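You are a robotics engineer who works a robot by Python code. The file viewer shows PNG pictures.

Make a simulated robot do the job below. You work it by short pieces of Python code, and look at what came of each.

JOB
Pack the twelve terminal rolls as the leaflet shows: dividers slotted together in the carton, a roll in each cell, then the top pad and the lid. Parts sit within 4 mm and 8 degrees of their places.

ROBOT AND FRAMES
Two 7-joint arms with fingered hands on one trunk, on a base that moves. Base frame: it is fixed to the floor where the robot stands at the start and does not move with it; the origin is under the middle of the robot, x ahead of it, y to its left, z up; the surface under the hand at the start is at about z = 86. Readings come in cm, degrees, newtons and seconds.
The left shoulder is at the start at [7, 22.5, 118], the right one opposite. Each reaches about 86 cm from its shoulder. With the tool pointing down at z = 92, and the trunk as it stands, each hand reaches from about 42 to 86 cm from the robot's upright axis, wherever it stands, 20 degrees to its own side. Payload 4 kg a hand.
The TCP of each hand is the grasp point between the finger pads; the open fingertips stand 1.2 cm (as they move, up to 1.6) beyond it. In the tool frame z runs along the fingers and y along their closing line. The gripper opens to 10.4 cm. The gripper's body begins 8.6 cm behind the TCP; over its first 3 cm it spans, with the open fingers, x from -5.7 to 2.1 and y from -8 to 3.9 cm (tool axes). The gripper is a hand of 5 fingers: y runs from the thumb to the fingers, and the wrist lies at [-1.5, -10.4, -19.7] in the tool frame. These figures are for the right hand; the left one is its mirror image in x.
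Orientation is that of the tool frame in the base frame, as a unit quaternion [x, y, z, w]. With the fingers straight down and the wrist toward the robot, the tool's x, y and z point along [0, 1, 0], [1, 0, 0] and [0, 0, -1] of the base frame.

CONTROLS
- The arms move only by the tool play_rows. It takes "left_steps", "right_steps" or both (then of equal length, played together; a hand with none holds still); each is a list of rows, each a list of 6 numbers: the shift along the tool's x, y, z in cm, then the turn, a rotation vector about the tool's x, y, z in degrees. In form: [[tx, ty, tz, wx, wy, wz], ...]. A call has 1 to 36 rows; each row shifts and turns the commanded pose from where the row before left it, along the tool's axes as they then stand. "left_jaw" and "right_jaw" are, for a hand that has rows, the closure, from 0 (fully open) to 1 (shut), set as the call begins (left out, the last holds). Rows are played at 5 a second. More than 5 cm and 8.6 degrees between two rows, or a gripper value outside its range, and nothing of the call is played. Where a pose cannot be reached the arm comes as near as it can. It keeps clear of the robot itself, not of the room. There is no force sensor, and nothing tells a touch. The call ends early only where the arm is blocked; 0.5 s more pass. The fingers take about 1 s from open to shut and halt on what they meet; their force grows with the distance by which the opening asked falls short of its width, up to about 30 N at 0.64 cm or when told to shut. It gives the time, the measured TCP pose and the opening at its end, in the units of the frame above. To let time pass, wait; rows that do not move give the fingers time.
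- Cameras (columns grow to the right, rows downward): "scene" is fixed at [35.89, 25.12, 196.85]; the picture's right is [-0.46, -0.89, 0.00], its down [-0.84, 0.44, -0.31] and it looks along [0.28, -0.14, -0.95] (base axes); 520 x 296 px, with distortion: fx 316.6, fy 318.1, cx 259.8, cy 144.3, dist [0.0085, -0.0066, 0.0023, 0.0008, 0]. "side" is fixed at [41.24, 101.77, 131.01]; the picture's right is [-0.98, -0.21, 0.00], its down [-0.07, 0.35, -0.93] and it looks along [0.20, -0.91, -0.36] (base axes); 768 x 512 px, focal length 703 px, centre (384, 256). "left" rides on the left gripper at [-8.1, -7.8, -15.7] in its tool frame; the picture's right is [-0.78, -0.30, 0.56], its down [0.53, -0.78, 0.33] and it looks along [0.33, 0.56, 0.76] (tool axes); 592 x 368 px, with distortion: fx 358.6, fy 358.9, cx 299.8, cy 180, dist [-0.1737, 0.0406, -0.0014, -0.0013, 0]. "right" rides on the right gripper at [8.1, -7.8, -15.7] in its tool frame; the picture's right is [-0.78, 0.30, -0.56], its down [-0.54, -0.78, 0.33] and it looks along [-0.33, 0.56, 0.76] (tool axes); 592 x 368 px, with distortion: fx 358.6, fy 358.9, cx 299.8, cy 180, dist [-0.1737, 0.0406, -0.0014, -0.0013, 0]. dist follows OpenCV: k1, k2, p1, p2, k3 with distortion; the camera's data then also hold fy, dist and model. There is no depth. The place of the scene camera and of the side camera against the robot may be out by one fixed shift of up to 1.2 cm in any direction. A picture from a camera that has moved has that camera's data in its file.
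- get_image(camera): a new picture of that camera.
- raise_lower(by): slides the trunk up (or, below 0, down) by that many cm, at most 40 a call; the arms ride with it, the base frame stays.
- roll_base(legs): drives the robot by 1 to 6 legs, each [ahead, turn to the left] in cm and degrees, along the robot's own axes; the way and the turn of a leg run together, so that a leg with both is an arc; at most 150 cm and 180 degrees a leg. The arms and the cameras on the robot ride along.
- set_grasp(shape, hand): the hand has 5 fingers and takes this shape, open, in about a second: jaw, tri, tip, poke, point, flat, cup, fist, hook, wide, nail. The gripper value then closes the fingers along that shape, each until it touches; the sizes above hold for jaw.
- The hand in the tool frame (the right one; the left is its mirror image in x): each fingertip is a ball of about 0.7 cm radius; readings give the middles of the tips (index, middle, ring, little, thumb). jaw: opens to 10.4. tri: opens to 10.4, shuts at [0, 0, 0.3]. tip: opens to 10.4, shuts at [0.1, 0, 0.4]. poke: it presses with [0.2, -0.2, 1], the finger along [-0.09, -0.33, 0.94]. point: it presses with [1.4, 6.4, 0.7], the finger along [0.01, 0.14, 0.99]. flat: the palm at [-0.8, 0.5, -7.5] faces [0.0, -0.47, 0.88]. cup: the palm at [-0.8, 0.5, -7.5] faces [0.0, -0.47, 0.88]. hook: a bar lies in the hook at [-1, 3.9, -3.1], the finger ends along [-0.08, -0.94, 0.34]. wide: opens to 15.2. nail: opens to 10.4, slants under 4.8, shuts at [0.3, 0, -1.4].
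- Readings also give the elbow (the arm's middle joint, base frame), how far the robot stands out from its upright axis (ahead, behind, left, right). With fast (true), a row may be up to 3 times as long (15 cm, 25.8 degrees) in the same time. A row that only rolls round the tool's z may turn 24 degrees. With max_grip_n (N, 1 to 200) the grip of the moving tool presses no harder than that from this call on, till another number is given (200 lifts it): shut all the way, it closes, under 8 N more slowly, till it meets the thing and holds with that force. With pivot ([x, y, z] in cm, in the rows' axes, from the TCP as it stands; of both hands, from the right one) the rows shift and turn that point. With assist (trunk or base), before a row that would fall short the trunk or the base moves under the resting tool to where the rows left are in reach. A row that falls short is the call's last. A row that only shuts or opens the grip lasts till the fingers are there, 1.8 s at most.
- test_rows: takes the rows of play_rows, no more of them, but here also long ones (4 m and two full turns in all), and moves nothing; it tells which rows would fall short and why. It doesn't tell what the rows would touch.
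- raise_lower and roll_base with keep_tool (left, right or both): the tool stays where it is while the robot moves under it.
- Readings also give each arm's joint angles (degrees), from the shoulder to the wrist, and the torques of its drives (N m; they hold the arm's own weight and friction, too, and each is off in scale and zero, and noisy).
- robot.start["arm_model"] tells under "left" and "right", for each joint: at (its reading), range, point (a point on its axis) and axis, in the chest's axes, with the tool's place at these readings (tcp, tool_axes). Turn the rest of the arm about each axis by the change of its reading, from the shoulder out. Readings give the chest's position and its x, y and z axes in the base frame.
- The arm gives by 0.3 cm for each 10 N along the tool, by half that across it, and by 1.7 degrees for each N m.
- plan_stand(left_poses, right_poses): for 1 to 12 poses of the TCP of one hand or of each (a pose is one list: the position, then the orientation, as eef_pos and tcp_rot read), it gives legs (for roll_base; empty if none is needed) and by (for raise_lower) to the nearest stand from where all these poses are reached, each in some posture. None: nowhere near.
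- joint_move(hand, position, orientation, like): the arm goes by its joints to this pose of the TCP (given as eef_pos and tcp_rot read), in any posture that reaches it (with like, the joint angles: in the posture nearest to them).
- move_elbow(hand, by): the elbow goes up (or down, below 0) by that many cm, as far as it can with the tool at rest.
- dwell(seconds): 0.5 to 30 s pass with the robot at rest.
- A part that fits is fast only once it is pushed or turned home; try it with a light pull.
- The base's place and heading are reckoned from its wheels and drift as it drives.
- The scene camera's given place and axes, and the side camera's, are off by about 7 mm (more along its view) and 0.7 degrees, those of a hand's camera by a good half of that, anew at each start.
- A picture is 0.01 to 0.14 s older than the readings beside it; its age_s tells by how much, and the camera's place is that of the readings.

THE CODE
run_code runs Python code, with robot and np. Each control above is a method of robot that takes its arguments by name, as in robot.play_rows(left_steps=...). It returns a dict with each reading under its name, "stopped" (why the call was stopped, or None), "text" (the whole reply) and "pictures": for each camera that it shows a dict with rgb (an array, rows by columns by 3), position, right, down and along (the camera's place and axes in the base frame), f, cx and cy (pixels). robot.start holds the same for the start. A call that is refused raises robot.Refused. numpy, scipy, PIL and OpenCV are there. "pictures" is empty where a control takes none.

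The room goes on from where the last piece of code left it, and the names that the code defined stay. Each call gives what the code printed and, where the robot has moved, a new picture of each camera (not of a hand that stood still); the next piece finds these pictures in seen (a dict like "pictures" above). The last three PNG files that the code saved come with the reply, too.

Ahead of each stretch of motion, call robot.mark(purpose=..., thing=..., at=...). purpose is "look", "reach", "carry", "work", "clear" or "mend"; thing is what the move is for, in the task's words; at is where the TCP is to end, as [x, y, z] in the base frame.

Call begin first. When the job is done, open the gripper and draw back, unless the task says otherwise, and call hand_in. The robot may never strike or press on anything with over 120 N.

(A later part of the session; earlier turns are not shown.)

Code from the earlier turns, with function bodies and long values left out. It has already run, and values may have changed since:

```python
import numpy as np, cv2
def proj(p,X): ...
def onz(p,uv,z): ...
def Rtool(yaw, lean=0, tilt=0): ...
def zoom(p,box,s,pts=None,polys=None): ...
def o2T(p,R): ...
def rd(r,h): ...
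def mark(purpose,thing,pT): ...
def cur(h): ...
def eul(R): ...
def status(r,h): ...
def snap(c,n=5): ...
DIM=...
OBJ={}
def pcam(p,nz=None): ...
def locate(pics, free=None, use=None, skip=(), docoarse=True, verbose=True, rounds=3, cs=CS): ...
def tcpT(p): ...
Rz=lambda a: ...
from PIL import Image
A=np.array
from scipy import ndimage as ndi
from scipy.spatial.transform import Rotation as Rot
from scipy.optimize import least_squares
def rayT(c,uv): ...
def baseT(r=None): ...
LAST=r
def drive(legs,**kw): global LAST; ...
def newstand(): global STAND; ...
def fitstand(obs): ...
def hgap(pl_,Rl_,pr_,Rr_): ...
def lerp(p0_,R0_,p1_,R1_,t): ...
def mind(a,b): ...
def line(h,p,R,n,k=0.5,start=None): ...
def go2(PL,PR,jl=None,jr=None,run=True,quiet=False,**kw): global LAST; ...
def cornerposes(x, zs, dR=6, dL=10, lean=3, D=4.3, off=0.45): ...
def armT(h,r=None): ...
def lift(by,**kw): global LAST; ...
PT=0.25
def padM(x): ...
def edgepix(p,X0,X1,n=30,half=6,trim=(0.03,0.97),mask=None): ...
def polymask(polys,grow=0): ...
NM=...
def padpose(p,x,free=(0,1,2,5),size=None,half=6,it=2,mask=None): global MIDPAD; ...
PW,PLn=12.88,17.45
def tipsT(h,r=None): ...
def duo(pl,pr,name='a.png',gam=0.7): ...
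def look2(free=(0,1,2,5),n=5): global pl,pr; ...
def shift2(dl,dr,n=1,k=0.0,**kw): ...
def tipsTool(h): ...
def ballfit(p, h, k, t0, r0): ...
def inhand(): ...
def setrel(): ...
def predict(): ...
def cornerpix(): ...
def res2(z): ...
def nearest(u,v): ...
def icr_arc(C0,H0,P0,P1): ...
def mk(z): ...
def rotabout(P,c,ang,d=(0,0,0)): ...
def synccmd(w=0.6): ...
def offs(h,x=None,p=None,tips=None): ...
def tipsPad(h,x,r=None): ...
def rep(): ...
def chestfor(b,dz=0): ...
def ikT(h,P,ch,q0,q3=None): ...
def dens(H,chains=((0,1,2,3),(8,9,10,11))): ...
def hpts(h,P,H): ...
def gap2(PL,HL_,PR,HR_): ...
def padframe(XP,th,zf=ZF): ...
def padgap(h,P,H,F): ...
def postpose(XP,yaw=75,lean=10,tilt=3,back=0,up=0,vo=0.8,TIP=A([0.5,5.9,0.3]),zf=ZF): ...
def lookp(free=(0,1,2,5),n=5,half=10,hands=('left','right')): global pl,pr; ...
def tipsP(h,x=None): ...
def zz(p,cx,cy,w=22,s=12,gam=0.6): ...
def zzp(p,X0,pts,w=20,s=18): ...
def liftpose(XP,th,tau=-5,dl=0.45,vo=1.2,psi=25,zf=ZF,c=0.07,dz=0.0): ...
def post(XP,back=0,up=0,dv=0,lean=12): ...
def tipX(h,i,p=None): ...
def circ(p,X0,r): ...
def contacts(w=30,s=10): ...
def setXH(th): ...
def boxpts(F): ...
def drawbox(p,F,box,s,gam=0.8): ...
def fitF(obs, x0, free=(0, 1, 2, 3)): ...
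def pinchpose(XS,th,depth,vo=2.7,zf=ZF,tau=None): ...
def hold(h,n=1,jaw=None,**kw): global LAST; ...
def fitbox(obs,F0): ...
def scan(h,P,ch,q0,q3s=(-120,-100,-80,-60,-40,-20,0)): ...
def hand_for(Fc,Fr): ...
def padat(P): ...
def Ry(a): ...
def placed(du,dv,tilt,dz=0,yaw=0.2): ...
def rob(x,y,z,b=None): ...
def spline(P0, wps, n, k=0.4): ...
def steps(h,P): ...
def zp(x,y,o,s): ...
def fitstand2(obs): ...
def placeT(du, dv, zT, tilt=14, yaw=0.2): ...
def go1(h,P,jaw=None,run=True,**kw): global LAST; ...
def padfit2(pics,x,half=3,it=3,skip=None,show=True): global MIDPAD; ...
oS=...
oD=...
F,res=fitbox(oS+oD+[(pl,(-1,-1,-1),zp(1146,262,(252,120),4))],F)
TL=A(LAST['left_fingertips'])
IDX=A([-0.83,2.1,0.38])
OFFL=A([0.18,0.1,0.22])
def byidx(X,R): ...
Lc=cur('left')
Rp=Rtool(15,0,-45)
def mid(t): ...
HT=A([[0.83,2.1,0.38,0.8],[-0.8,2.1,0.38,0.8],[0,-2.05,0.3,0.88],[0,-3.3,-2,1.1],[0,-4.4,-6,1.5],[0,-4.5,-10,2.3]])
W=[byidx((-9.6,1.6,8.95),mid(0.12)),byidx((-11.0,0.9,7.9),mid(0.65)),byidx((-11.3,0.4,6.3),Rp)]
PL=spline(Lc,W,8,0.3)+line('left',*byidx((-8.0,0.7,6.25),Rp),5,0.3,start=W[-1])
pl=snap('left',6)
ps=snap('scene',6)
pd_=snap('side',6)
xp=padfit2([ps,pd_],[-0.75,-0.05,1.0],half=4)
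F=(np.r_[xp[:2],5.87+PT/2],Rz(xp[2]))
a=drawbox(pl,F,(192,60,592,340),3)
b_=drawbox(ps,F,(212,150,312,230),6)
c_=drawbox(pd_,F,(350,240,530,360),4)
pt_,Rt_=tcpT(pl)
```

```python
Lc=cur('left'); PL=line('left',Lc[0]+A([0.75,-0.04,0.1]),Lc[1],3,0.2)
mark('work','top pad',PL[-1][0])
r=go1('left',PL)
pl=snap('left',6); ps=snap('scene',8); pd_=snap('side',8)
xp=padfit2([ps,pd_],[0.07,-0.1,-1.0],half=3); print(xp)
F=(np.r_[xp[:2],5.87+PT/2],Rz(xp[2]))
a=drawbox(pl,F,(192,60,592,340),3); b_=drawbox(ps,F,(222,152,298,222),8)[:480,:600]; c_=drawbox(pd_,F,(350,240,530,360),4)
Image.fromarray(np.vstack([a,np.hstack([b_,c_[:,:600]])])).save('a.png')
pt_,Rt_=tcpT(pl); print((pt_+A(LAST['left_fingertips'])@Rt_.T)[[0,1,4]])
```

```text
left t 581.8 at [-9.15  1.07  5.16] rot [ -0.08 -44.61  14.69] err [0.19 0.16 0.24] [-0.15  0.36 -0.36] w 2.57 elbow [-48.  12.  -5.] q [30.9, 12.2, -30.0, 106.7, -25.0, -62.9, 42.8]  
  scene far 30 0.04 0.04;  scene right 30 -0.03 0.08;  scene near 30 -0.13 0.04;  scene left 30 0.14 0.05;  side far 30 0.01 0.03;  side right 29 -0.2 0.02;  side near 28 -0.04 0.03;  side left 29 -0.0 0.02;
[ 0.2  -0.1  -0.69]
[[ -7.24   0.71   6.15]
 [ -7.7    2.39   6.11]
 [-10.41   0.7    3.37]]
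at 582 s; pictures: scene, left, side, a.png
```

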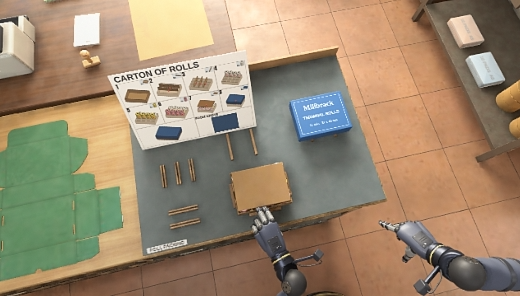

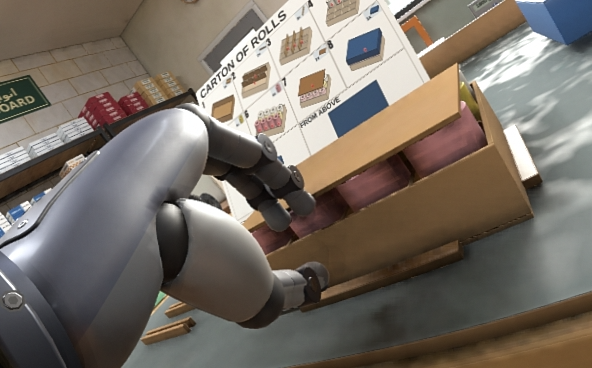

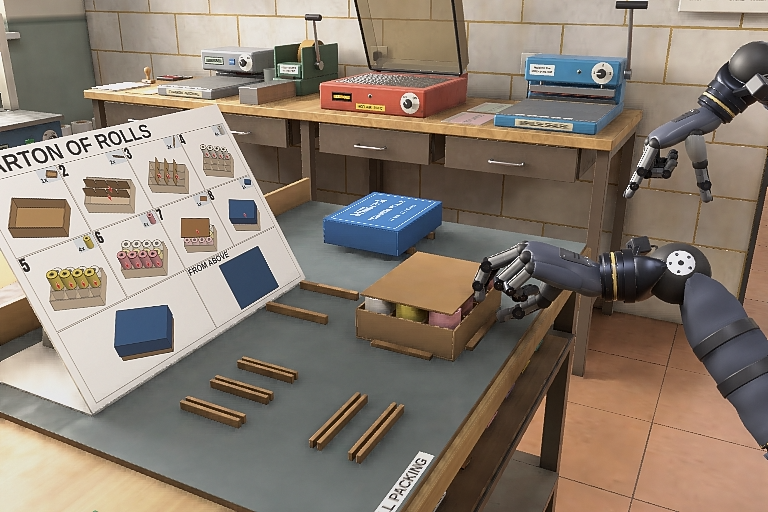

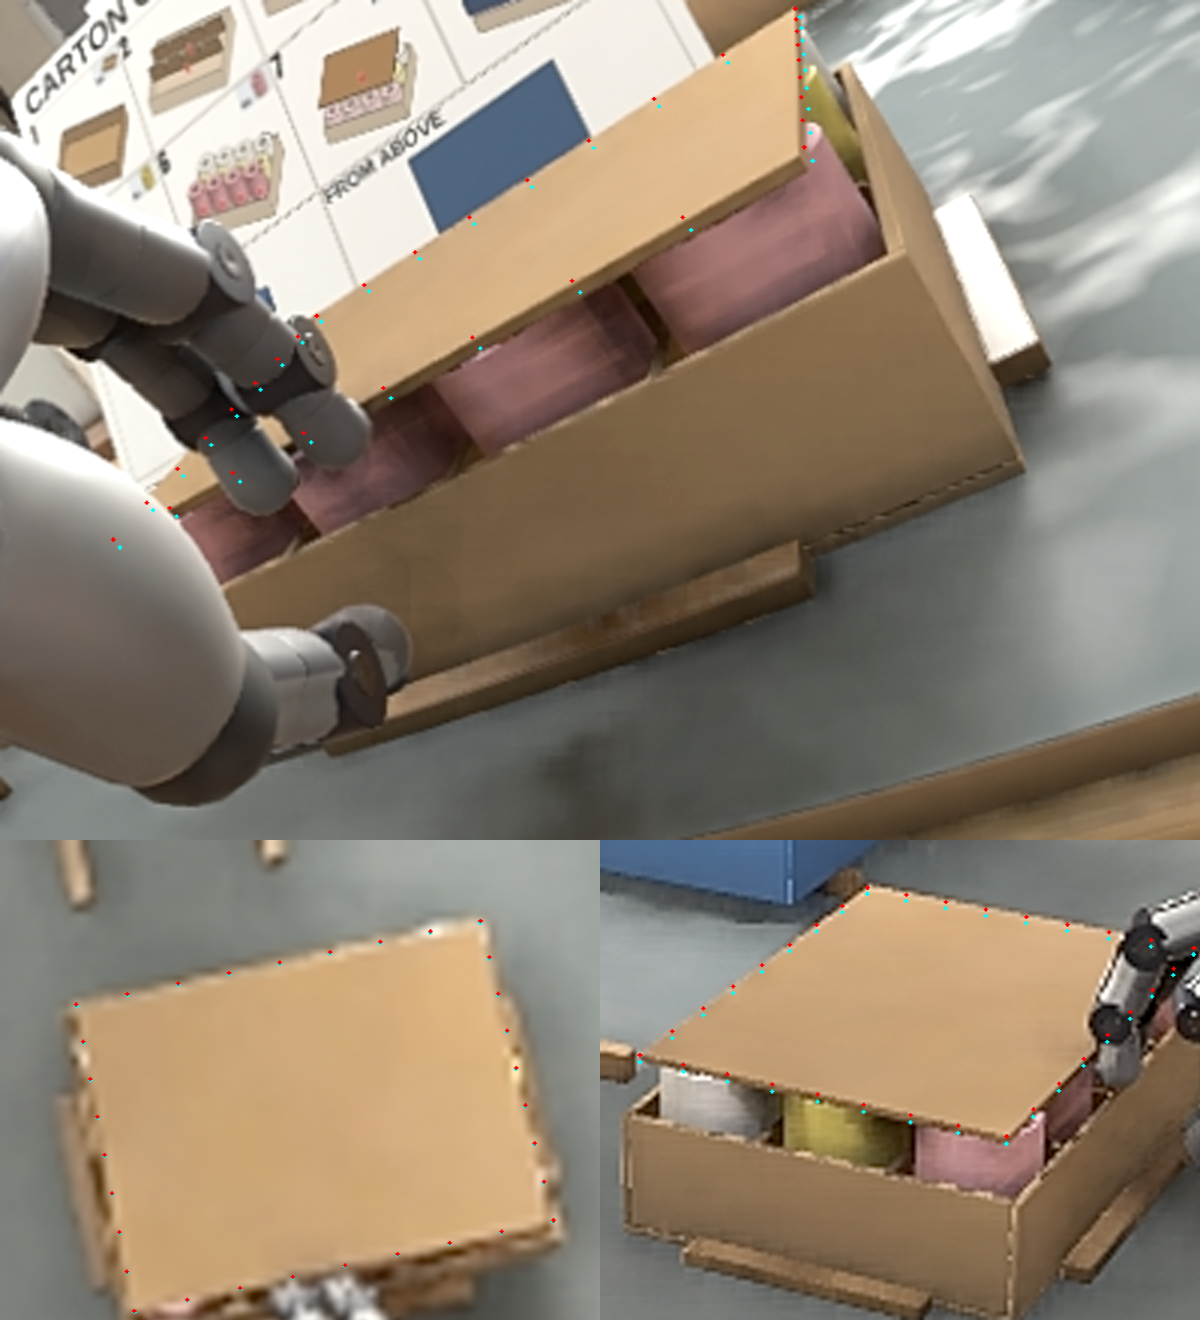

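```python
OBJ['pad']=('pad',A([0.13,-0.1,5.87,0,0,-0.7]))
LIDW,LIDL,LIDH=14.57,19.09,4.46
TIPS={'left':(A([-0.82,5.6,0.3]),A([-0.1,-5.85,0.23])),'right':(A([0.03,5.8,0.27]),A([-0.09,-6.0,0.21]))}
def lidhands(top,Rl,gap,depth=2.0,lean=10):
    # top: middle of the lid's top face; gap: fingertip clearance at each wall (negative presses)
    o={}
    for h,sg in(('left',1),('right',-1)):
        i_,t_=TIPS[h]
        def f(z):
            R=Rtool(z[0],-sg*lean,z[1]); a,b=R@i_,R@t_
            return [(a[1]-sg*0.68)-(b[1]-sg*0.77),a[2]-b[2]]
        z=least_squares(f,[0,0]).x; R=Rtool(z[0],-sg*lean,z[1]); m=(R@i_+R@t_)/2
        o[h]=(A(top)+Rl@(A([0,sg*(LIDL/2+0.725+gap),-depth])-m),Rl@R)
    return o
LID0=A([21.08,-27.02,5.67])
H=lidhands(LID0+A([0,0,6.5]),np.eye(3),1.0); print({h:(H[h][0],eul(H[h][1])) for h in H},hgap(*H['left'],*H['right']))
b=baseT(); leg=[25,-11.0]; a=np.radians(b[2]+leg[1]/2); bn=A([b[0]+leg[0]*np.cos(a),b[1]+leg[0]*np.sin(a),b[2]+leg[1]]); print(bn)
def back(P): 
    Rr=Rz(b[2]-bn[2]); return np.r_[b[:2],0]+Rr@(P[0]-np.r_[bn[:2],0]),Rr@P[1]
HL,HR=back(H['left']),back(H['right']); print(HL[0],HR[0])
Lc,Rc_=cur('left'),cur('right')
LW=[(Lc[0]+A([-1.6,0,0.8]),Lc[1]),(Lc[0]+A([-2.2,-0.8,5]),lerp(*Lc,*HL,0.35)[1]),HL]
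n=11; PL=spline(Lc,LW,n); PR=line('right',*HR,n,0.4)
print(steps('left',PL),steps('right',PR),mind(PL,PR))
F=(A([0.13,-0.1,6.0]),Rz(-0.7))
for a in PL:
    X=hpts('left',(a[0]+OFFL,a[1]),HT); Y=(X-F[0])@F[1]; d=np.linalg.norm(np.maximum(np.abs(Y)-A([PW/2,PLn/2,PT/2]),0),axis=1)-HT[:,3]; print(d[:4].round(1),end=' ')
print(); go2(PL,PR,run=False)
ch=chestfor(bn)
for h,q in(('left',[75,11,-60,67,40,-77,55]),('right',[85,33,-80,66,-107,58,-147])):
    for top in (LID0,A([0.08,-0.02,6.3]),A([0.08,-0.02,13])):
        q_,e,J=ikT(h,lidhands(top,np.eye(3),0)[h],ch,A(q,float),q[2]); print(h,q_.round(0),round(e,2),J[3].round(0))
```

```text
{'left': (array([ 21.18, -15.24,  10.35]), array([-10.  ,   0.28,   3.15])), 'right': (array([ 21.18, -38.3 ,  10.41]), array([10.  , -0.19, -0.19]))} (np.float64(6.8), 15, 15)
[-49.22 -19.67  -3.95]
[-5.95 -2.57 10.35] [ -1.55 -25.2   10.41]
(np.float64(1.8), np.float64(5.4)) (np.float64(2.8), np.float64(0.7)) [18.4, 18.3, 16.0, 13.5, 11.8, 10.5, 9.5, 8.6, 7.9, 7.3, 6.8]
[2.  2.4 5.  7. ] [2.7 3.  5.2 7.3] [3.7 4.  5.6 7.8] [4.6 4.8 6.1 8.4] [4.7 4.8 6.3 8.7] [4.5 4.5 6.2 8.5] [4.1 4.1 5.7 8. ] [3.8 3.6 5.  7.4] [3.6 3.4 4.4 6.8] [3.5 3.2 3.8 6.2] [3.4 3.1 3.5 5.9] 
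11 rows; gap 6.8 every row is in reach
left fingertips at the last pose, as now bent (base frame): [[52.9, 10.2, 97.2], [53.0, 12.0, 96.9], [50.6, 14.7, 102.5], [50.5, 15.9, 102.9], [48.9, 11.3, 97.2]]
right fingertips at the last pose, as now bent (base frame): [[53.9, -12.1, 97.2], [47.7, -13.3, 102.1], [47.2, -15.0, 102.5], [47.0, -16.2, 102.9], [42.3, -11.1, 97.3]]
left [ 73.  21. -60.  76.  44. -79.  56.] 0.0 [-10.  10.  14.]
left [ 64.  87. -60. 126.  69. -63.  54.] 0.0 [-35.  35.  21.]
left [ 77.  85. -60. 124.  78. -73.  51.] 0.0 [-33.  34.  22.]
right [  85.   29.  -80.   72. -114.   61. -135.] 0.0 [-15. -59.  20.]
right [  82.    4.  -80.  102. -133.   92.  -88.] 0.0 [-11. -46.  18.]
right [  95.    5.  -80.  100. -121.   91.  -87.] 0.0 [-11. -46.  25.]
at 582 s; pictures: scene, side
```

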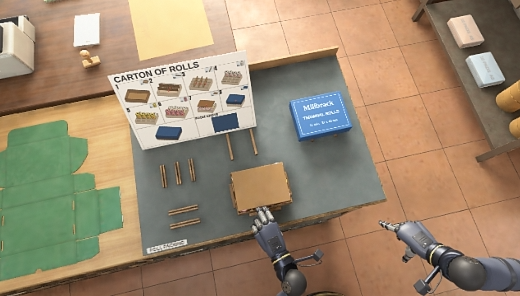

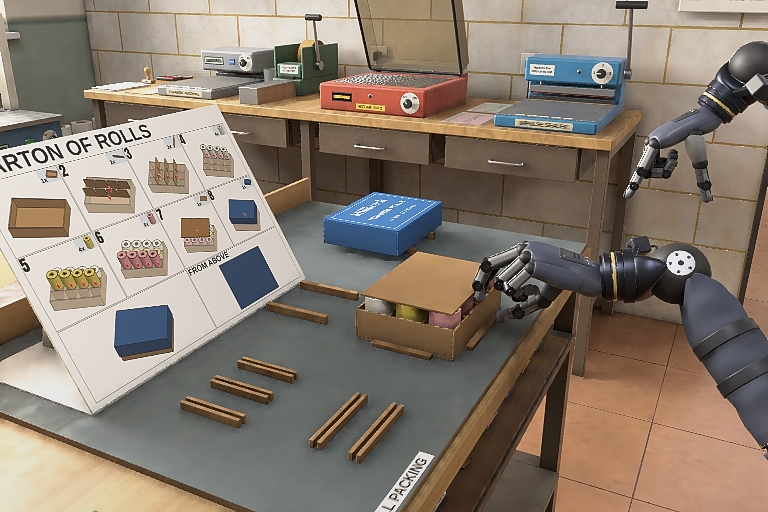

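```python
mark('reach','lid',H['left'][0])
r=go2(PL,PR)
for h in('left','right'):
    J=armT(h); Rr=Rz(bn[2]-b[2]); print(h,[(np.r_[bn[:2],0]+Rr@(X-np.r_[b[:2],0])).round(0) for X in J[[1,3,5]]])
pl=snap('left',6); pr=snap('right',6); ps=snap('scene',6); pd_=snap('side',6)
```

```text
left t 584.6 at [-5.87 -2.32 10.58] rot [-10.17   0.94  13.67] err [0.08 0.24 0.23] [-0.33  0.6  -0.48] w 2.57 elbow [-35.  12.  12.] q [68.6, 10.0, -33.0, 73.7, 27.9, -94.1, 39.7]  
right t 584.6 at [ -1.8  -25.    10.63] rot [10.24 -0.1  10.74] err [-0.25  0.21  0.22] [ 0.22  0.13 -0.07] w 10.1 elbow [-32. -52.  23.] q [89.5, 29.3, -74.9, 70.4, -110.9, 68.5, -138.8]  
left [array([-41.,   2.,  22.]), array([-9.,  5., 12.]), array([ 11., -11.,  30.])]
right [array([-44., -43.,  22.]), array([-15., -59.,  22.]), array([ 10., -43.,  30.])]
at 585 s; pictures: scene, right, left, side
```

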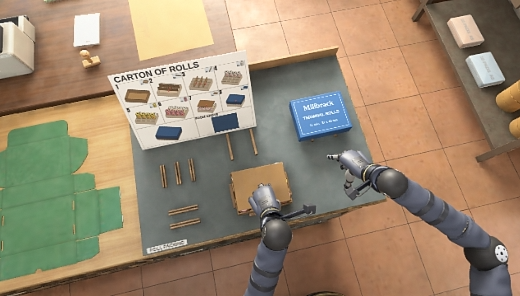

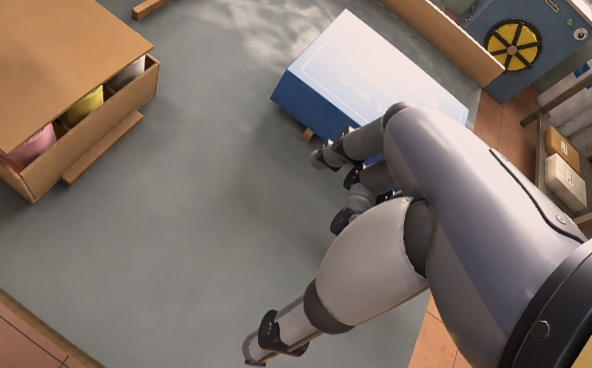

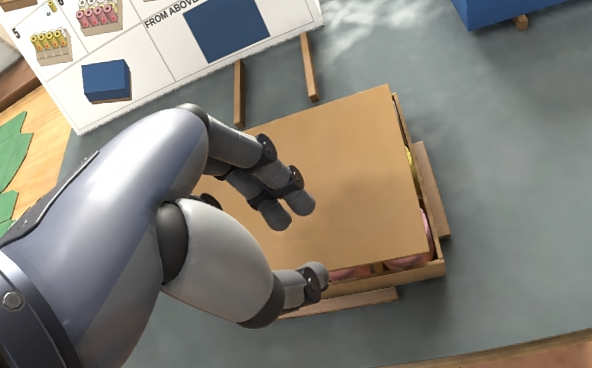

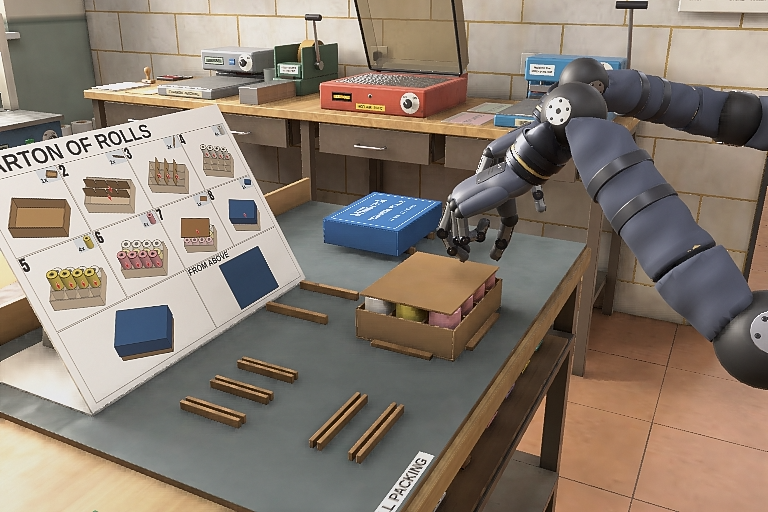

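```python
print(DIM)
Fp=(A([0.13,-0.1,6.0]),Rz(-0.7))
def drawsegs(p,segs,box,s,im=None,col=(0,255,0),gam=0.8,n=9):
    if im is None: im=np.asarray(zoom(p,box,s)).astype(float); im=np.clip((im/255)**gam*270,0,255).astype(np.uint8)
    c=pcam(p)
    for X0,X1 in segs:
        for t in np.linspace(0,1,n):
            X=A(X0)*(1-t)+A(X1)*t; dv=X-A(c['position'])
            if dv@A(c['along'])/np.linalg.norm(dv)>0.6:
                uv=(A(proj(c,X)).ravel()[:2]-box[:2]+0.5)*s-0.5; cv2.circle(im,tuple(np.round(uv*16).astype(int)),24,col,-1,cv2.LINE_AA,4)
    return im
def boxsegs(c0,Rm,w,l,z0,z1):
    P=lambda sx,sy,z:A(c0)+Rm@A([sx*w/2,sy*l/2,z]); cs=((1,1),(1,-1),(-1,-1),(-1,1)); o=[]
    for i in range(4):
        a,b=cs[i],cs[(i+1)%4]; o+=[(P(*a,z1),P(*b,z1)),(P(*a,z0),P(*b,z0)),(P(*a,z0),P(*a,z1))]
    return o
CS=boxsegs([0.08,-0.02,0],Rz(0.2),13.97,18.51,0,4.21)
a=drawsegs(pl,CS,(232,70,472,320),4,im=drawbox(pl,Fp,(232,70,472,320),4)); b_=drawsegs(pr,CS,(0,0,180,250),4,im=drawbox(pr,Fp,(0,0,180,250),4))
Image.fromarray(np.hstack([a,b_])).save('a.png')
```

```text
{'Ll': 17.841280943543826, 'Ls': 13.278369362163085, 'H': 3.755088046699779, 't': 0.294587155677751, 'pitch': 4.569272324941581, 'sw': 0.40026550120335536, 'ch': 0.14, 'cu': 13.966661430804667, 'cv': 18.50948642758431, 'cH': 4.213741836320275, 'cw': 0.26446474406291454, 'cf': 0.24391028871258214, 'rR': 2.004118017980353, 'rH': 5.618471303413962, 'rh': 0.7552532653755721, 'lu': 14.56542458799602, 'lv': 19.087169461672744, 'lH': 4.456493624380471, 'pu': 12.800213308559645, 'pv': 17.457831305885364, 'pt': 0.2204648793818275}
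at 585 s; pictures: a.png
```

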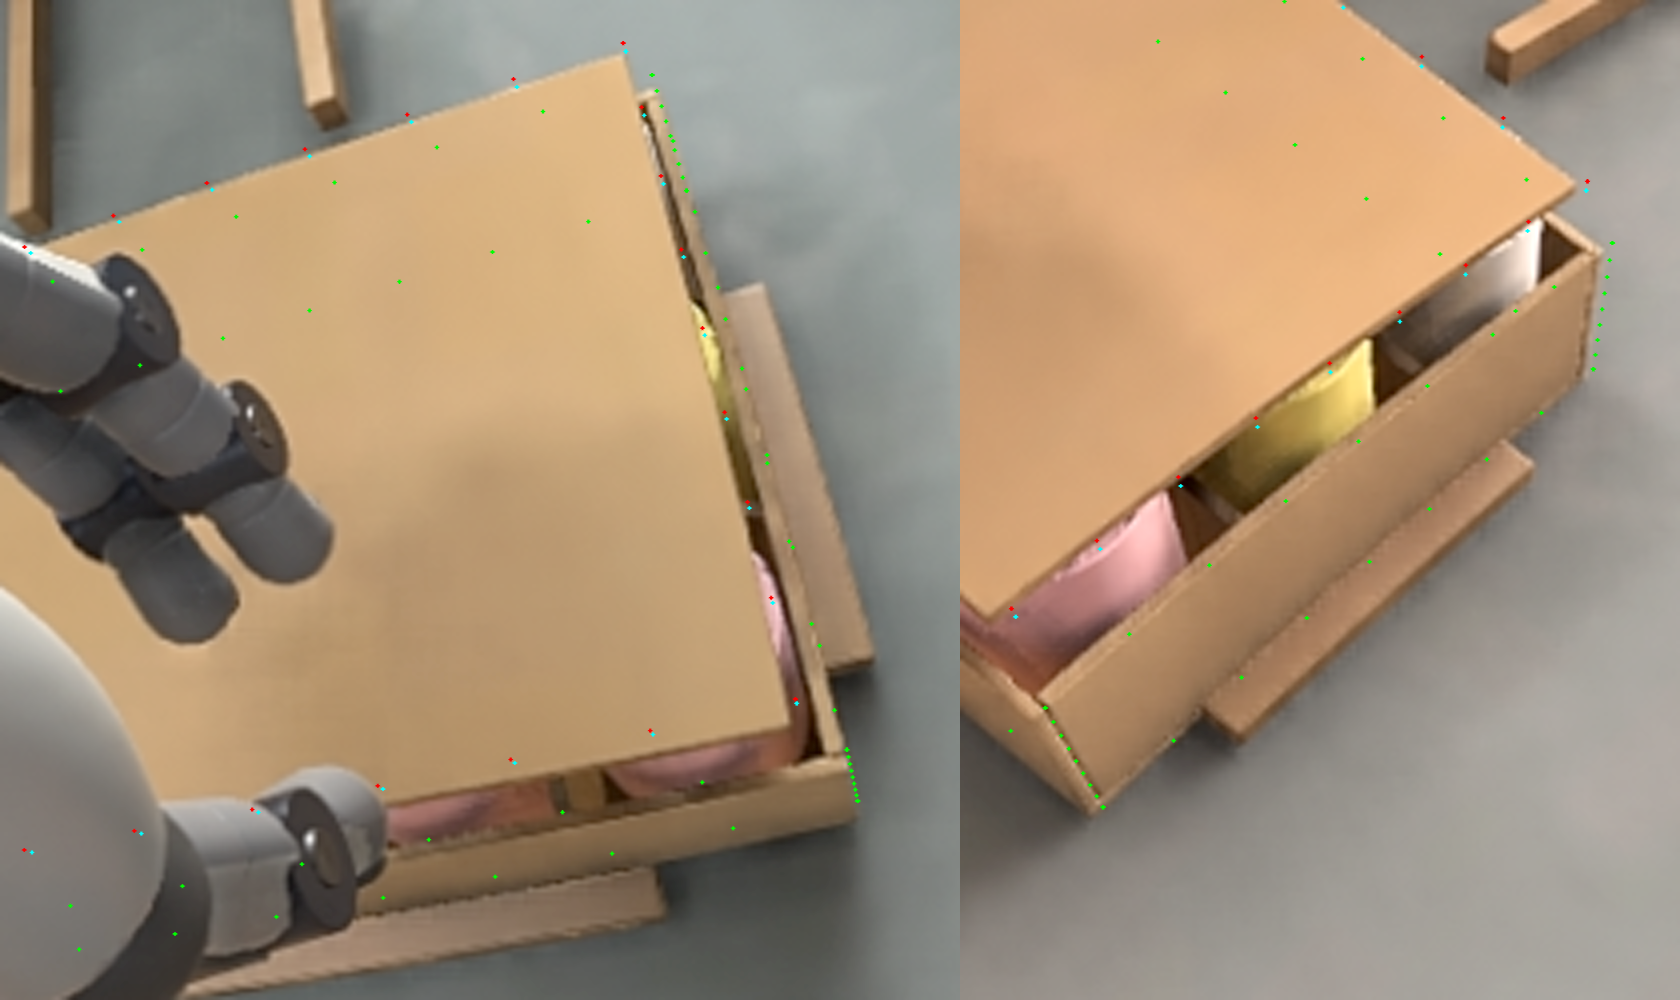

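```python
CSEG=CS; CS=locate.__defaults__[-1]
def cpt(sx,sy,z): return A([0.08,-0.02,0])+Rz(0.2)@A([sx*13.97/2,sy*18.51/2,z])
def camshift(p,obs):
    c=pcam(p); s=least_squares(lambda d:np.concatenate([A(proj(c,A(X)+d)).ravel()[:2]-A(uv) for X,uv in obs]),np.zeros(3)); return s.x,s.fun
oLc=[(cpt(1,-1,4.21),zp(657,91,(232,70),4)),(cpt(-1,-1,4.21),zp(842,755,(232,70),4)),(cpt(-1,-1,0),zp(857,815,(232,70),4))]
oRc=[(X,zp(x-960,y,(0,0),4)) for X,(x,y) in((cpt(1,-1,4.21),(1601,253)),(cpt(1,-1,0),(1585,375)),(cpt(-1,-1,4.21),(1035,700)),(cpt(-1,-1,0),(1094,814)))]
for p,o,pp in((pl,oLc,[zp(626,55,(232,70),4),zp(789,722,(232,70),4)]),(pr,oRc,[zp(617,184,(0,0),4),zp(28,613,(0,0),4)])):
    d,res=camshift(p,o); X=[onz(pcam(p),uv,6.12+d[2])-d for uv in pp]; e=X[0]-X[1]; yaw=np.degrees(np.arctan2(e[1],e[0]))
    print(p['cam'],d,res.round(1),X,'len',np.linalg.norm(e),'yaw',yaw,'centre',(X[0]+X[1])/2+Rz(yaw)@A([0,PLn/2,0]))
```

```text
left [-0.06  0.05 -0.46] [-0.8  0.1  0.8  1.2 -0.2 -1.5] [array([ 6.61, -8.95,  6.12]), array([-6.56, -8.63,  6.12])] len 13.168882753458439 yaw -1.3880542715881652 centre [ 0.24 -0.06  6.12]
right [-0.05  0.23 -0.33] [-0.3 -1.2 -0.7 -0.5  0.5  2.5  0.3 -1.5] [array([ 6.58, -8.87,  6.12]), array([-6.57, -8.6 ,  6.12])] len 13.147895133365257 yaw -1.172752536213679 centre [ 0.18 -0.01  6.12]
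at 585 s; pictures: none, as the robot has not moved
```

```python
mark('reach','lid',H['left'][0])
r=robot.move_elbow(hand='left',by=12); LAST=r; status(r,'left'); print(r['stopped'])
J=armT('left'); Rr=Rz(bn[2]-b[2]); el=np.r_[bn[:2],0]+Rr@(J[3]-np.r_[b[:2],0]); print(el)
if el[2]>19:
    r=drive([leg])
    for h in('left','right'): status(LAST,h)
    pl=snap('left',6); pr=snap('right',6); ps=snap('scene',6); pd_=snap('side',6)
```

```text
left t 586.3 at [-5.68 -2.25 10.52] rot [-10.09   0.7   13.7 ] err [0.27 0.31 0.17] [-0.18  0.38 -0.46] w 2.57 elbow [-36.  19.  24.] q [91.7, 25.3, -79.3, 73.7, 63.2, -73.2, 59.8]  
None
[-9.13 12.27 23.82]
stopped: None t 588.8 base [-48.89 -19.27  -4.05] [77.6, 27.0, 42.3, 44.6]
left t 588.8 at [ 21.51 -15.17  10.68] rot [-10.22   0.67   2.44] err [0.27 0.25 0.15] [-0.22  0.44 -0.43] w 2.57 elbow [-4. 11. 24.] q [91.6, 25.4, -79.2, 73.8, 63.1, -73.3, 59.8]  
right t 588.8 at [ 20.85 -38.22  10.6 ] rot [10.12 -0.17 -0.55] err [-0.29  0.25  0.  ] [ 0.13  0.07 -0.08] w 10.1 elbow [-14. -60.  23.] q [88.9, 29.4, -74.5, 70.7, -111.4, 68.5, -138.7]
at 589 s; pictures: scene, right, left, side
```

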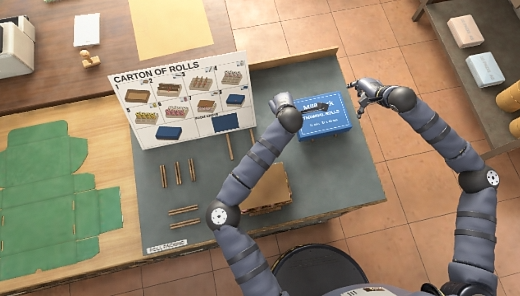

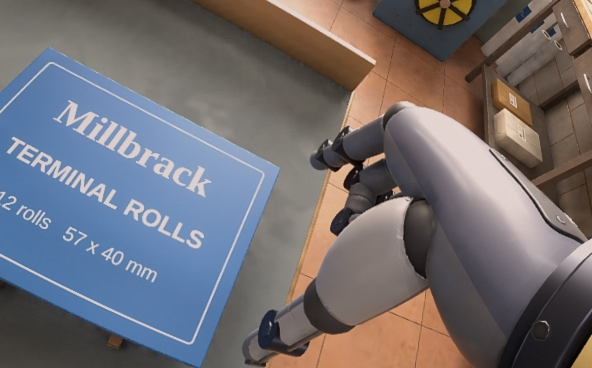

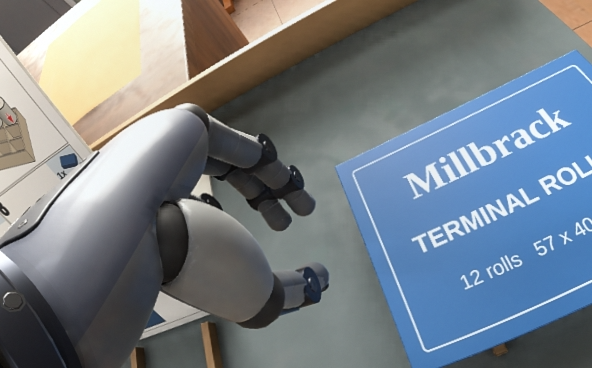

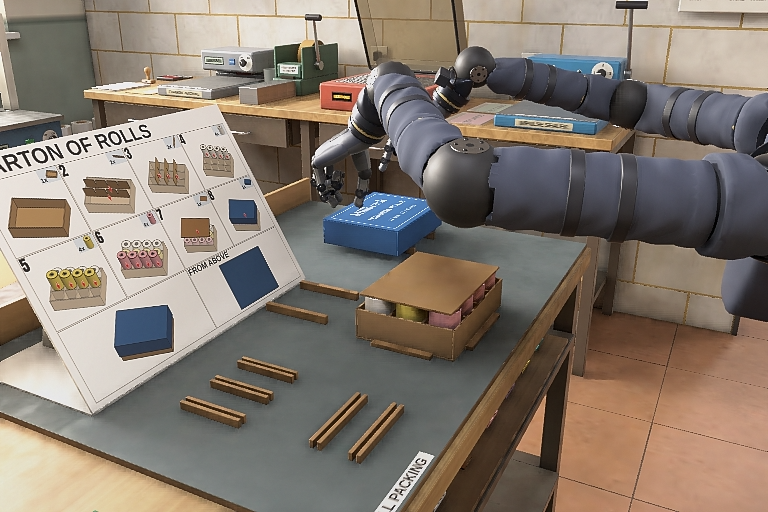

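```python
XL={h:A([21.08,-27.02,5.67,0,0,0.0]) for h in('left','right')}
def looklid(free=(0,1,2,5),half=12,n=6,new=True):
    global pl,pr
    if new: pr=snap('right',n); pl=snap('left',n)
    ims=[]
    for h,p in(('left',pl),('right',pr)):
        x,info=lidpose(p,XL[h],free,half); XL[h]=x; print(h,x,info)
        ims.append(drawsegs(p,boxsegs(x[:3],padM(x),LIDW,LIDL,-LIDH,0)[::3],(0,0,592,368),2,col=(255,0,0)))
    Image.fromarray(np.vstack(ims)).save('a.png')
def edgeg(p,X0,X1,n=30,half=6,trim=(0.04,0.96),mask=None,pick='max',inner=None,thr=1.0):
    c=pcam(p); im=np.asarray(p['rgb'],float); res=[]
    for t in np.linspace(trim[0],trim[1],n):
        X=A(X0)*(1-t)+A(X1)*t; X2=X+(A(X1)-A(X0))*0.01; dv=X-A(c['position'])
        if dv@A(c['along'])/np.linalg.norm(dv)<0.6: continue
        a=A(proj(c,X)).ravel()[:2]; b2=A(proj(c,X2)).ravel()[:2]; d=(b2-a)/np.linalg.norm(b2-a); nrm=A([-d[1],d[0]])
        s=np.arange(-half,half+0.01,0.25); P=a[None]+s[:,None]*nrm[None]
        if (P<2).any() or (P[:,0]>im.shape[1]-3).any() or (P[:,1]>im.shape[0]-3).any(): continue
        if mask is not None and mask[P[:,1].astype(int),P[:,0].astype(int)].any(): continue
        prof=np.mean([np.stack([ndi.map_coordinates(im[...,k],[P[:,1]+o*d[1],P[:,0]+o*d[0]],order=1) for k in range(3)],1) for o in (-1.5,-0.5,0.5,1.5)],0)
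        if pick=='blue':
            v=(prof[:,2]-prof[:,0])/(prof.sum(1)+30)*300; g=ndi.gaussian_filter1d(v,2.5,order=1); sg=np.sign((A(proj(c,X+(inner-X)*0.05)).ravel()[:2]-a)@nrm); g=g*sg
            pk=[i for i in range(3,len(g)-3) if g[i]>=g[i-1] and g[i]>=g[i+1] and g[i]>0.5*g.max()]
            if not pk or g.max()<thr: continue
            i=min(pk,key=lambda i:sg*s[i])
        else:
            g=np.linalg.norm(ndi.gaussian_filter1d(prof,2,axis=0,order=1),axis=1); i=int(g[3:-3].argmax())+3
            if g[i]<thr: continue
        w=np.clip(g[max(i-4,0):i+5]-0.5*g[i],0,None); res.append(a+((s[max(i-4,0):i+5]*w).sum()/w.sum())*nrm)
    return A(res).reshape(-1,2)
def lidpose(p,x,free,half):
    x=A(x,float).copy(); c=pcam(p); C=A(c['position']); w,l=LIDW,LIDL
    for k in range(3):
        M=padM(x); Cn=[x[:3]+M@A([sx*w/2,sy*l/2,0]) for sx,sy in((1,1),(1,-1),(-1,-1),(-1,1))]; obs=[]
        for (i,j),ax,val in(((0,1),0,w/2),((1,2),1,-l/2),((2,3),0,-w/2),((3,0),1,l/2)):
            e=edgeg(p,Cn[i],Cn[j],half=half if k==0 else 3,pick='blue' if k==0 else 'max',inner=x[:3],mask=NM.get(p['cam']))
            if len(e)>2: obs.append((A([rayT(c,uv) for uv in e]),ax,val))
        def f(z):
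            y=x.copy(); y[list(free)]=z; M=padM(y); o=[]
            for D,ax,val in obs:
                Cc=(C-y[:3])@M; Dd=D@M; X=Cc+Dd*(-Cc[2]/Dd[:,2:3]); o+=list(X[:,ax]-val)
            return A(o)
        s=least_squares(f,x[list(free)],loss='soft_l1',f_scale=0.03); x[list(free)]=s.x
    rr=f(s.x); k=0; info=[]
    for D,ax,val in obs: info.append((ax,int(np.sign(val)),len(D),round(float(np.median(rr[k:k+len(D)])),3),round(float(np.std(rr[k:k+len(D)])),3))); k+=len(D)
    return x,info
looklid(new=False)
```

```text
left [ 21.51 -27.01   3.92   0.     0.    -0.38] [(0, 1, 30, -0.0, 0.012), (0, -1, 17, 0.01, 0.059), (1, 1, 30, 0.003, 0.024)]
right [ 21.56 -27.43   4.1    0.     0.     0.02] [(0, 1, 30, -0.014, 0.021), (1, -1, 30, -0.01, 0.006), (0, -1, 20, 0.093, 0.061), (1, 1, 13, 0.022, 0.008)]
at 589 s; pictures: a.png
```

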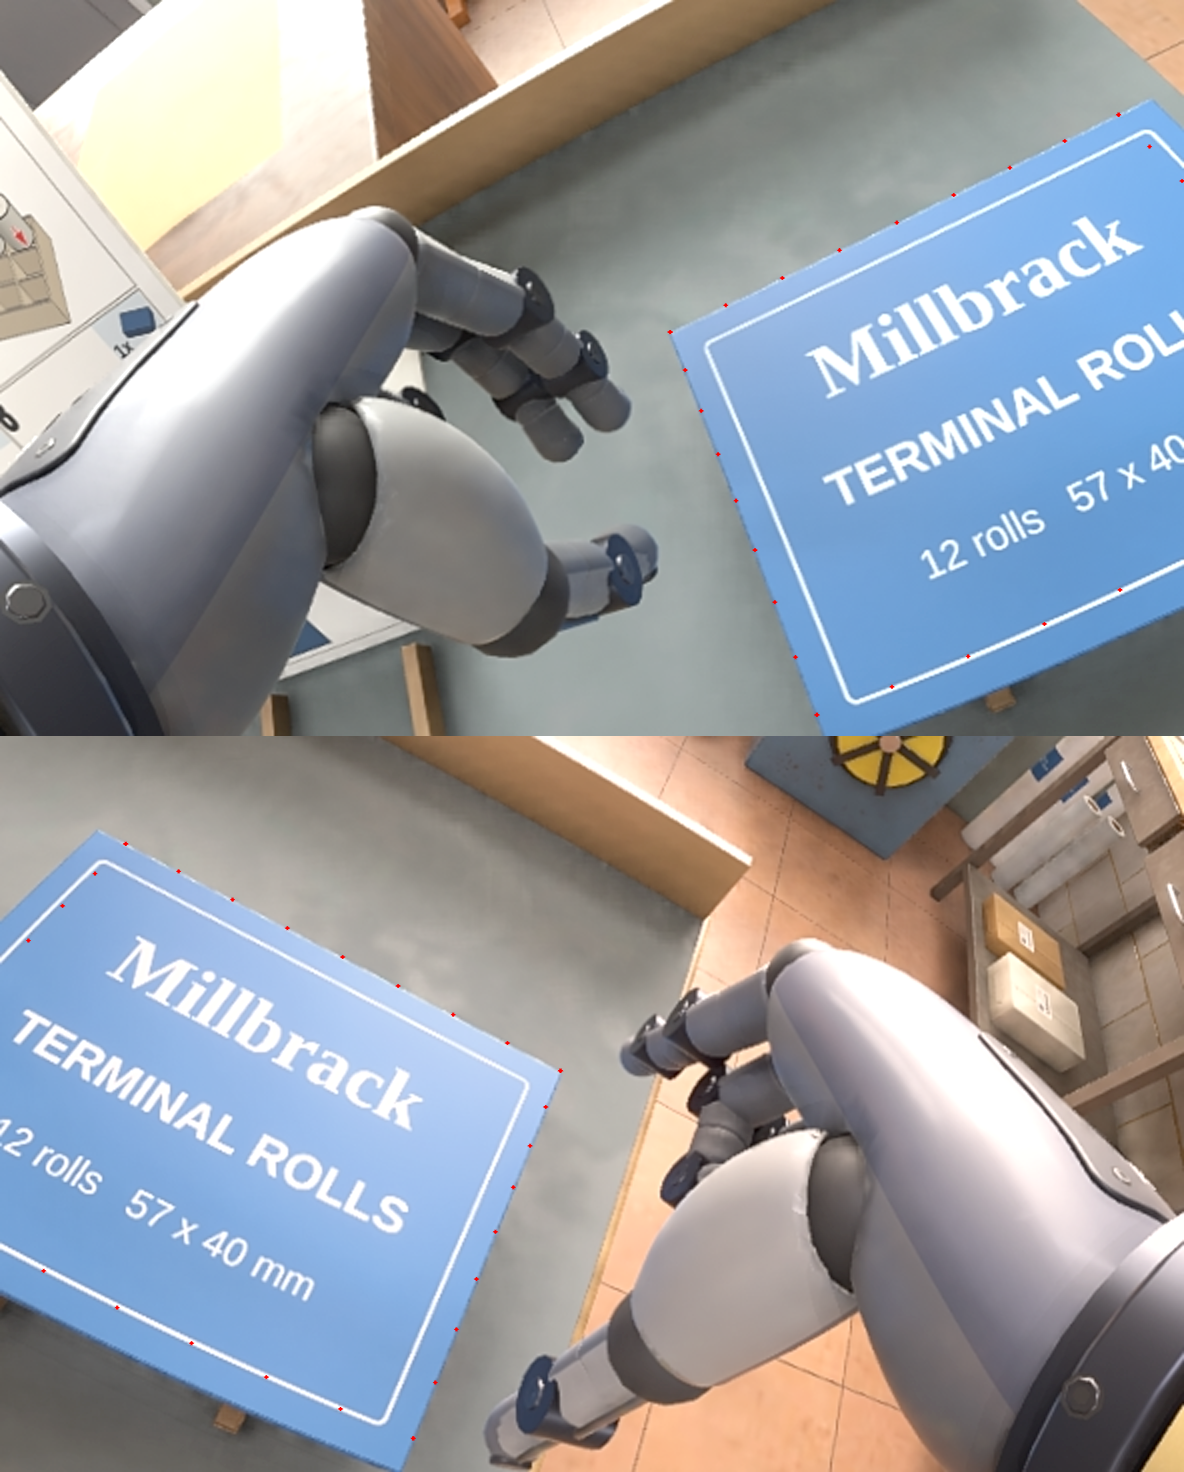

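```python
def lidcorners(p,obs,x,free):
    c=pcam(p); x=A(x,float).copy()
    def f(z):
        y=x.copy(); y[list(free)]=z; return np.concatenate([A(proj(c,y[:3]+padM(y)@A([sx*LIDW/2,sy*LIDL/2,0]))).ravel()[:2]-A(uv) for (sx,sy),uv in obs])
    s=least_squares(f,x[list(free)]); x[list(free)]=s.x; print(x,s.fun.round(1)); return x
XL['left']=lidcorners(pl,[((1,1),zp(669,332,(0,0),2)),((1,-1),zp(1151,100,(0,0),2))],[21,-27,5.67,0,0,0],(0,1,2,5))
XL['right']=lidcorners(pr,[((1,-1),zp(562,1071-736,(0,0),2)),((1,1),zp(98,830-736,(0,0),2))],[21,-27,5.67,0,0,0],(0,1,2,5))
def lidpose(p,x,free,half):
    x=A(x,float).copy(); c=pcam(p); C=A(c['position']); w,l=LIDW,LIDL
    for k in range(3):
        M=padM(x); Cn=[x[:3]+M@A([sx*w/2,sy*l/2,0]) for sx,sy in((1,1),(1,-1),(-1,-1),(-1,1))]; obs=[]
        for (i,j),ax,val in(((0,1),0,w/2),((1,2),1,-l/2),((2,3),0,-w/2),((3,0),1,l/2)):
            e=edgeg(p,Cn[i],Cn[j],half=half if k==0 else 3,pick='max',mask=NM.get(p['cam']))
            if len(e)>2: obs.append((A([rayT(c,uv) for uv in e]),ax,val))
        def f(z):
            y=x.copy(); y[list(free)]=z; M=padM(y); o=[]
            for D,ax,val in obs:
                Cc=(C-y[:3])@M; Dd=D@M; X=Cc+Dd*(-Cc[2]/Dd[:,2:3]); o+=list(X[:,ax]-val)
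            return A(o)
        s=least_squares(f,x[list(free)],loss='soft_l1',f_scale=0.03); x[list(free)]=s.x
    rr=f(s.x); k=0; info=[]
    for D,ax,val in obs: info.append((ax,int(np.sign(val)),len(D),round(float(np.median(rr[k:k+len(D)])),3),round(float(np.std(rr[k:k+len(D)])),3))); k+=len(D)
    return x,info
looklid(half=5,new=False)
```

```text
[ 20.41 -27.17   5.58   0.     0.    -0.58] [ 0. -0.  0.  0.]
[ 20.52 -27.28   5.61   0.     0.     0.16] [-0. -0.  0. -0.]
left [ 20.41 -27.23   5.64   0.     0.    -0.35] [(0, 1, 30, 0.0, 0.01), (0, -1, 13, 0.001, 0.013), (1, 1, 29, 0.005, 0.02)]
right [ 20.51 -27.19   5.62   0.     0.    -0.13] [(0, 1, 30, 0.008, 0.014), (1, -1, 30, -0.002, 0.011), (0, -1, 17, -0.007, 0.007), (1, 1, 9, -0.01, 0.004)]
at 589 s; pictures: a.png
```

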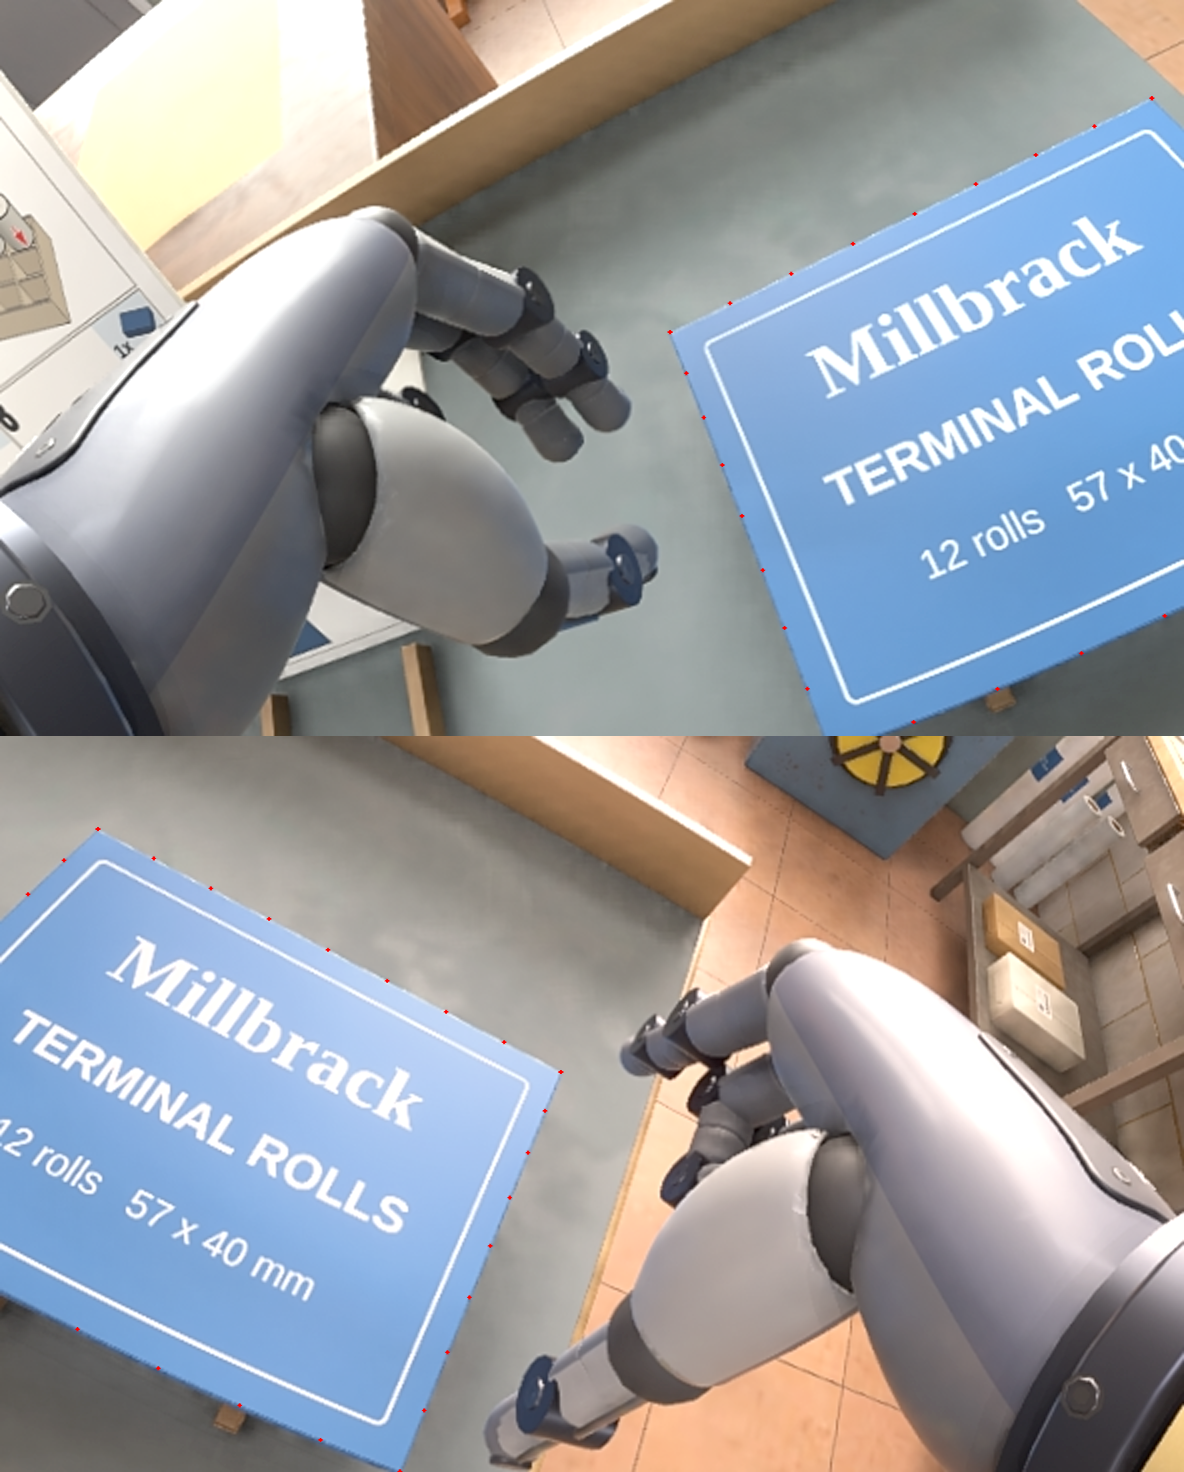

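```python
obsS=[]
for h,p in(('left',pl),('right',pr)):
    x=XL[h]
    for sx,sy in((1,1),(1,-1),(-1,-1),(-1,1)):
        X=x[:3]+padM(x)@A([sx*LIDW/2,sy*LIDL/2,0]); obsS.append((p,X-A([0,0,X[2]-5.67]),A([21.08+sx*LIDW/2,-27.02+sy*LIDL/2,5.67])))
obsS=[(p,A(proj(pcam(p),X)).ravel()[:2],Y) for p,X,Y in obsS]
newstand(); fitstand(obsS); print(baseT())
for h in XL: XL[h]=A([21.08,-27.02,5.67,0,0,0.0])
def errs():
    o={}
    for h in('left','right'):
        m=o2T(*rd(LAST,h)); c_=cur(h); o[h]=(m[0]-c_[0],Rot.from_matrix(m[1]@c_[1].T).as_rotvec())
    return o
OFF=errs(); print({h:(OFF[h][0],np.degrees(OFF[h][1])) for h in OFF})
def comp(H,k=0.85): return {h:(H[h][0]-k*OFF[h][0],Rot.from_rotvec(-k*OFF[h][1]).as_matrix()@H[h][1]) for h in H}
H1=comp(lidhands(LID0+A([0,0,4.2]),np.eye(3),0.7)); H2=comp(lidhands(LID0,np.eye(3),0.5))
P={h:line(h,*H1[h],3,0.3)+line(h,*H2[h],3,0.4,start=H1[h]) for h in H1}
mark('reach','lid',H2['left'][0])
r=go2(P['left'],P['right'],jl=0.0)
def tipsLid():
    for h,p in(('left',pl),('right',pr)):
        pt_,Rt_=tcpT(p); x=XL[h]; Y=((pt_+A(LAST[h+'_fingertips'])[[0,4]]@Rt_.T-x[:3])@padM(x)); print(h,'u',Y[:,0],'z',Y[:,2],'gap',np.abs(Y[:,1])-LIDL/2-A([0.68,0.77]),'tips',A(LAST[h+'_fingertips'])[[0,4]].ravel(),'tq',LAST[h+'_joint torques'])
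looklid(half=5); tipsLid()
```

```text
stand 9 [-2.99  2.01  2.78] [-0.03 -0.04 -0.07 -0.04 -0.07 -0.01 -0.03 -0.01  0.03  0.04  0.07  0.04  0.07  0.01  0.03  0.01]
[-48.3  -19.37  -3.81]
{'left': (array([0.26, 0.25, 0.15]), array([-0.23,  0.44, -0.43])), 'right': (array([-0.29,  0.25,  0.  ]), array([ 0.13,  0.07, -0.08]))}
left t 590.3 at [ 21.22 -15.65   3.83] rot [-10.13   0.65   3.26] err [0.27 0.31 0.1 ] [-0.34  0.73 -0.26] w 9.65 elbow [-5. 12. 20.] q [85.0, 26.2, -81.0, 77.7, 57.0, -69.3, 65.1]  
right t 590.3 at [ 21.32 -37.94   3.76] rot [10.12 -0.17 -0.31] err [-0.1   0.08 -0.15] [ 0.23  0.07 -0.19] w 10.1 elbow [-14. -60.  19.] q [82.8, 30.7, -76.9, 73.3, -115.6, 62.5, -135.7]  
left [ 21.07 -26.99   5.63   0.     0.    -0.1 ] [(0, 1, 21, 0.001, 0.008), (0, -1, 13, 0.002, 0.021), (1, 1, 30, 0.002, 0.019)]
right [ 21.23 -27.08   5.68   0.     0.     0.19] [(0, 1, 21, -0.0, 0.005), (1, -1, 30, 0.003, 0.022), (0, -1, 15, -0.001, 0.006)]
left u [ 6.02 -5.84] z [-1.97 -1.79] gap [0.57 0.75] tips [-0.94  5.89  0.33  0.   -5.93  0.13] tq [15.83, 0.45, 5.35, -0.17, -0.53, 0.28, 0.04]
right u [ 5.62 -5.94] z [-2.11 -2.06] gap [0.45 0.5 ] tips [ 0.07  5.58  0.33 -0.14 -5.98  0.22] tq [17.47, 0.46, 6.87, 1.01, -0.32, -0.64, -0.11]
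at 594 s; pictures: scene, right, left, side, a.png
```

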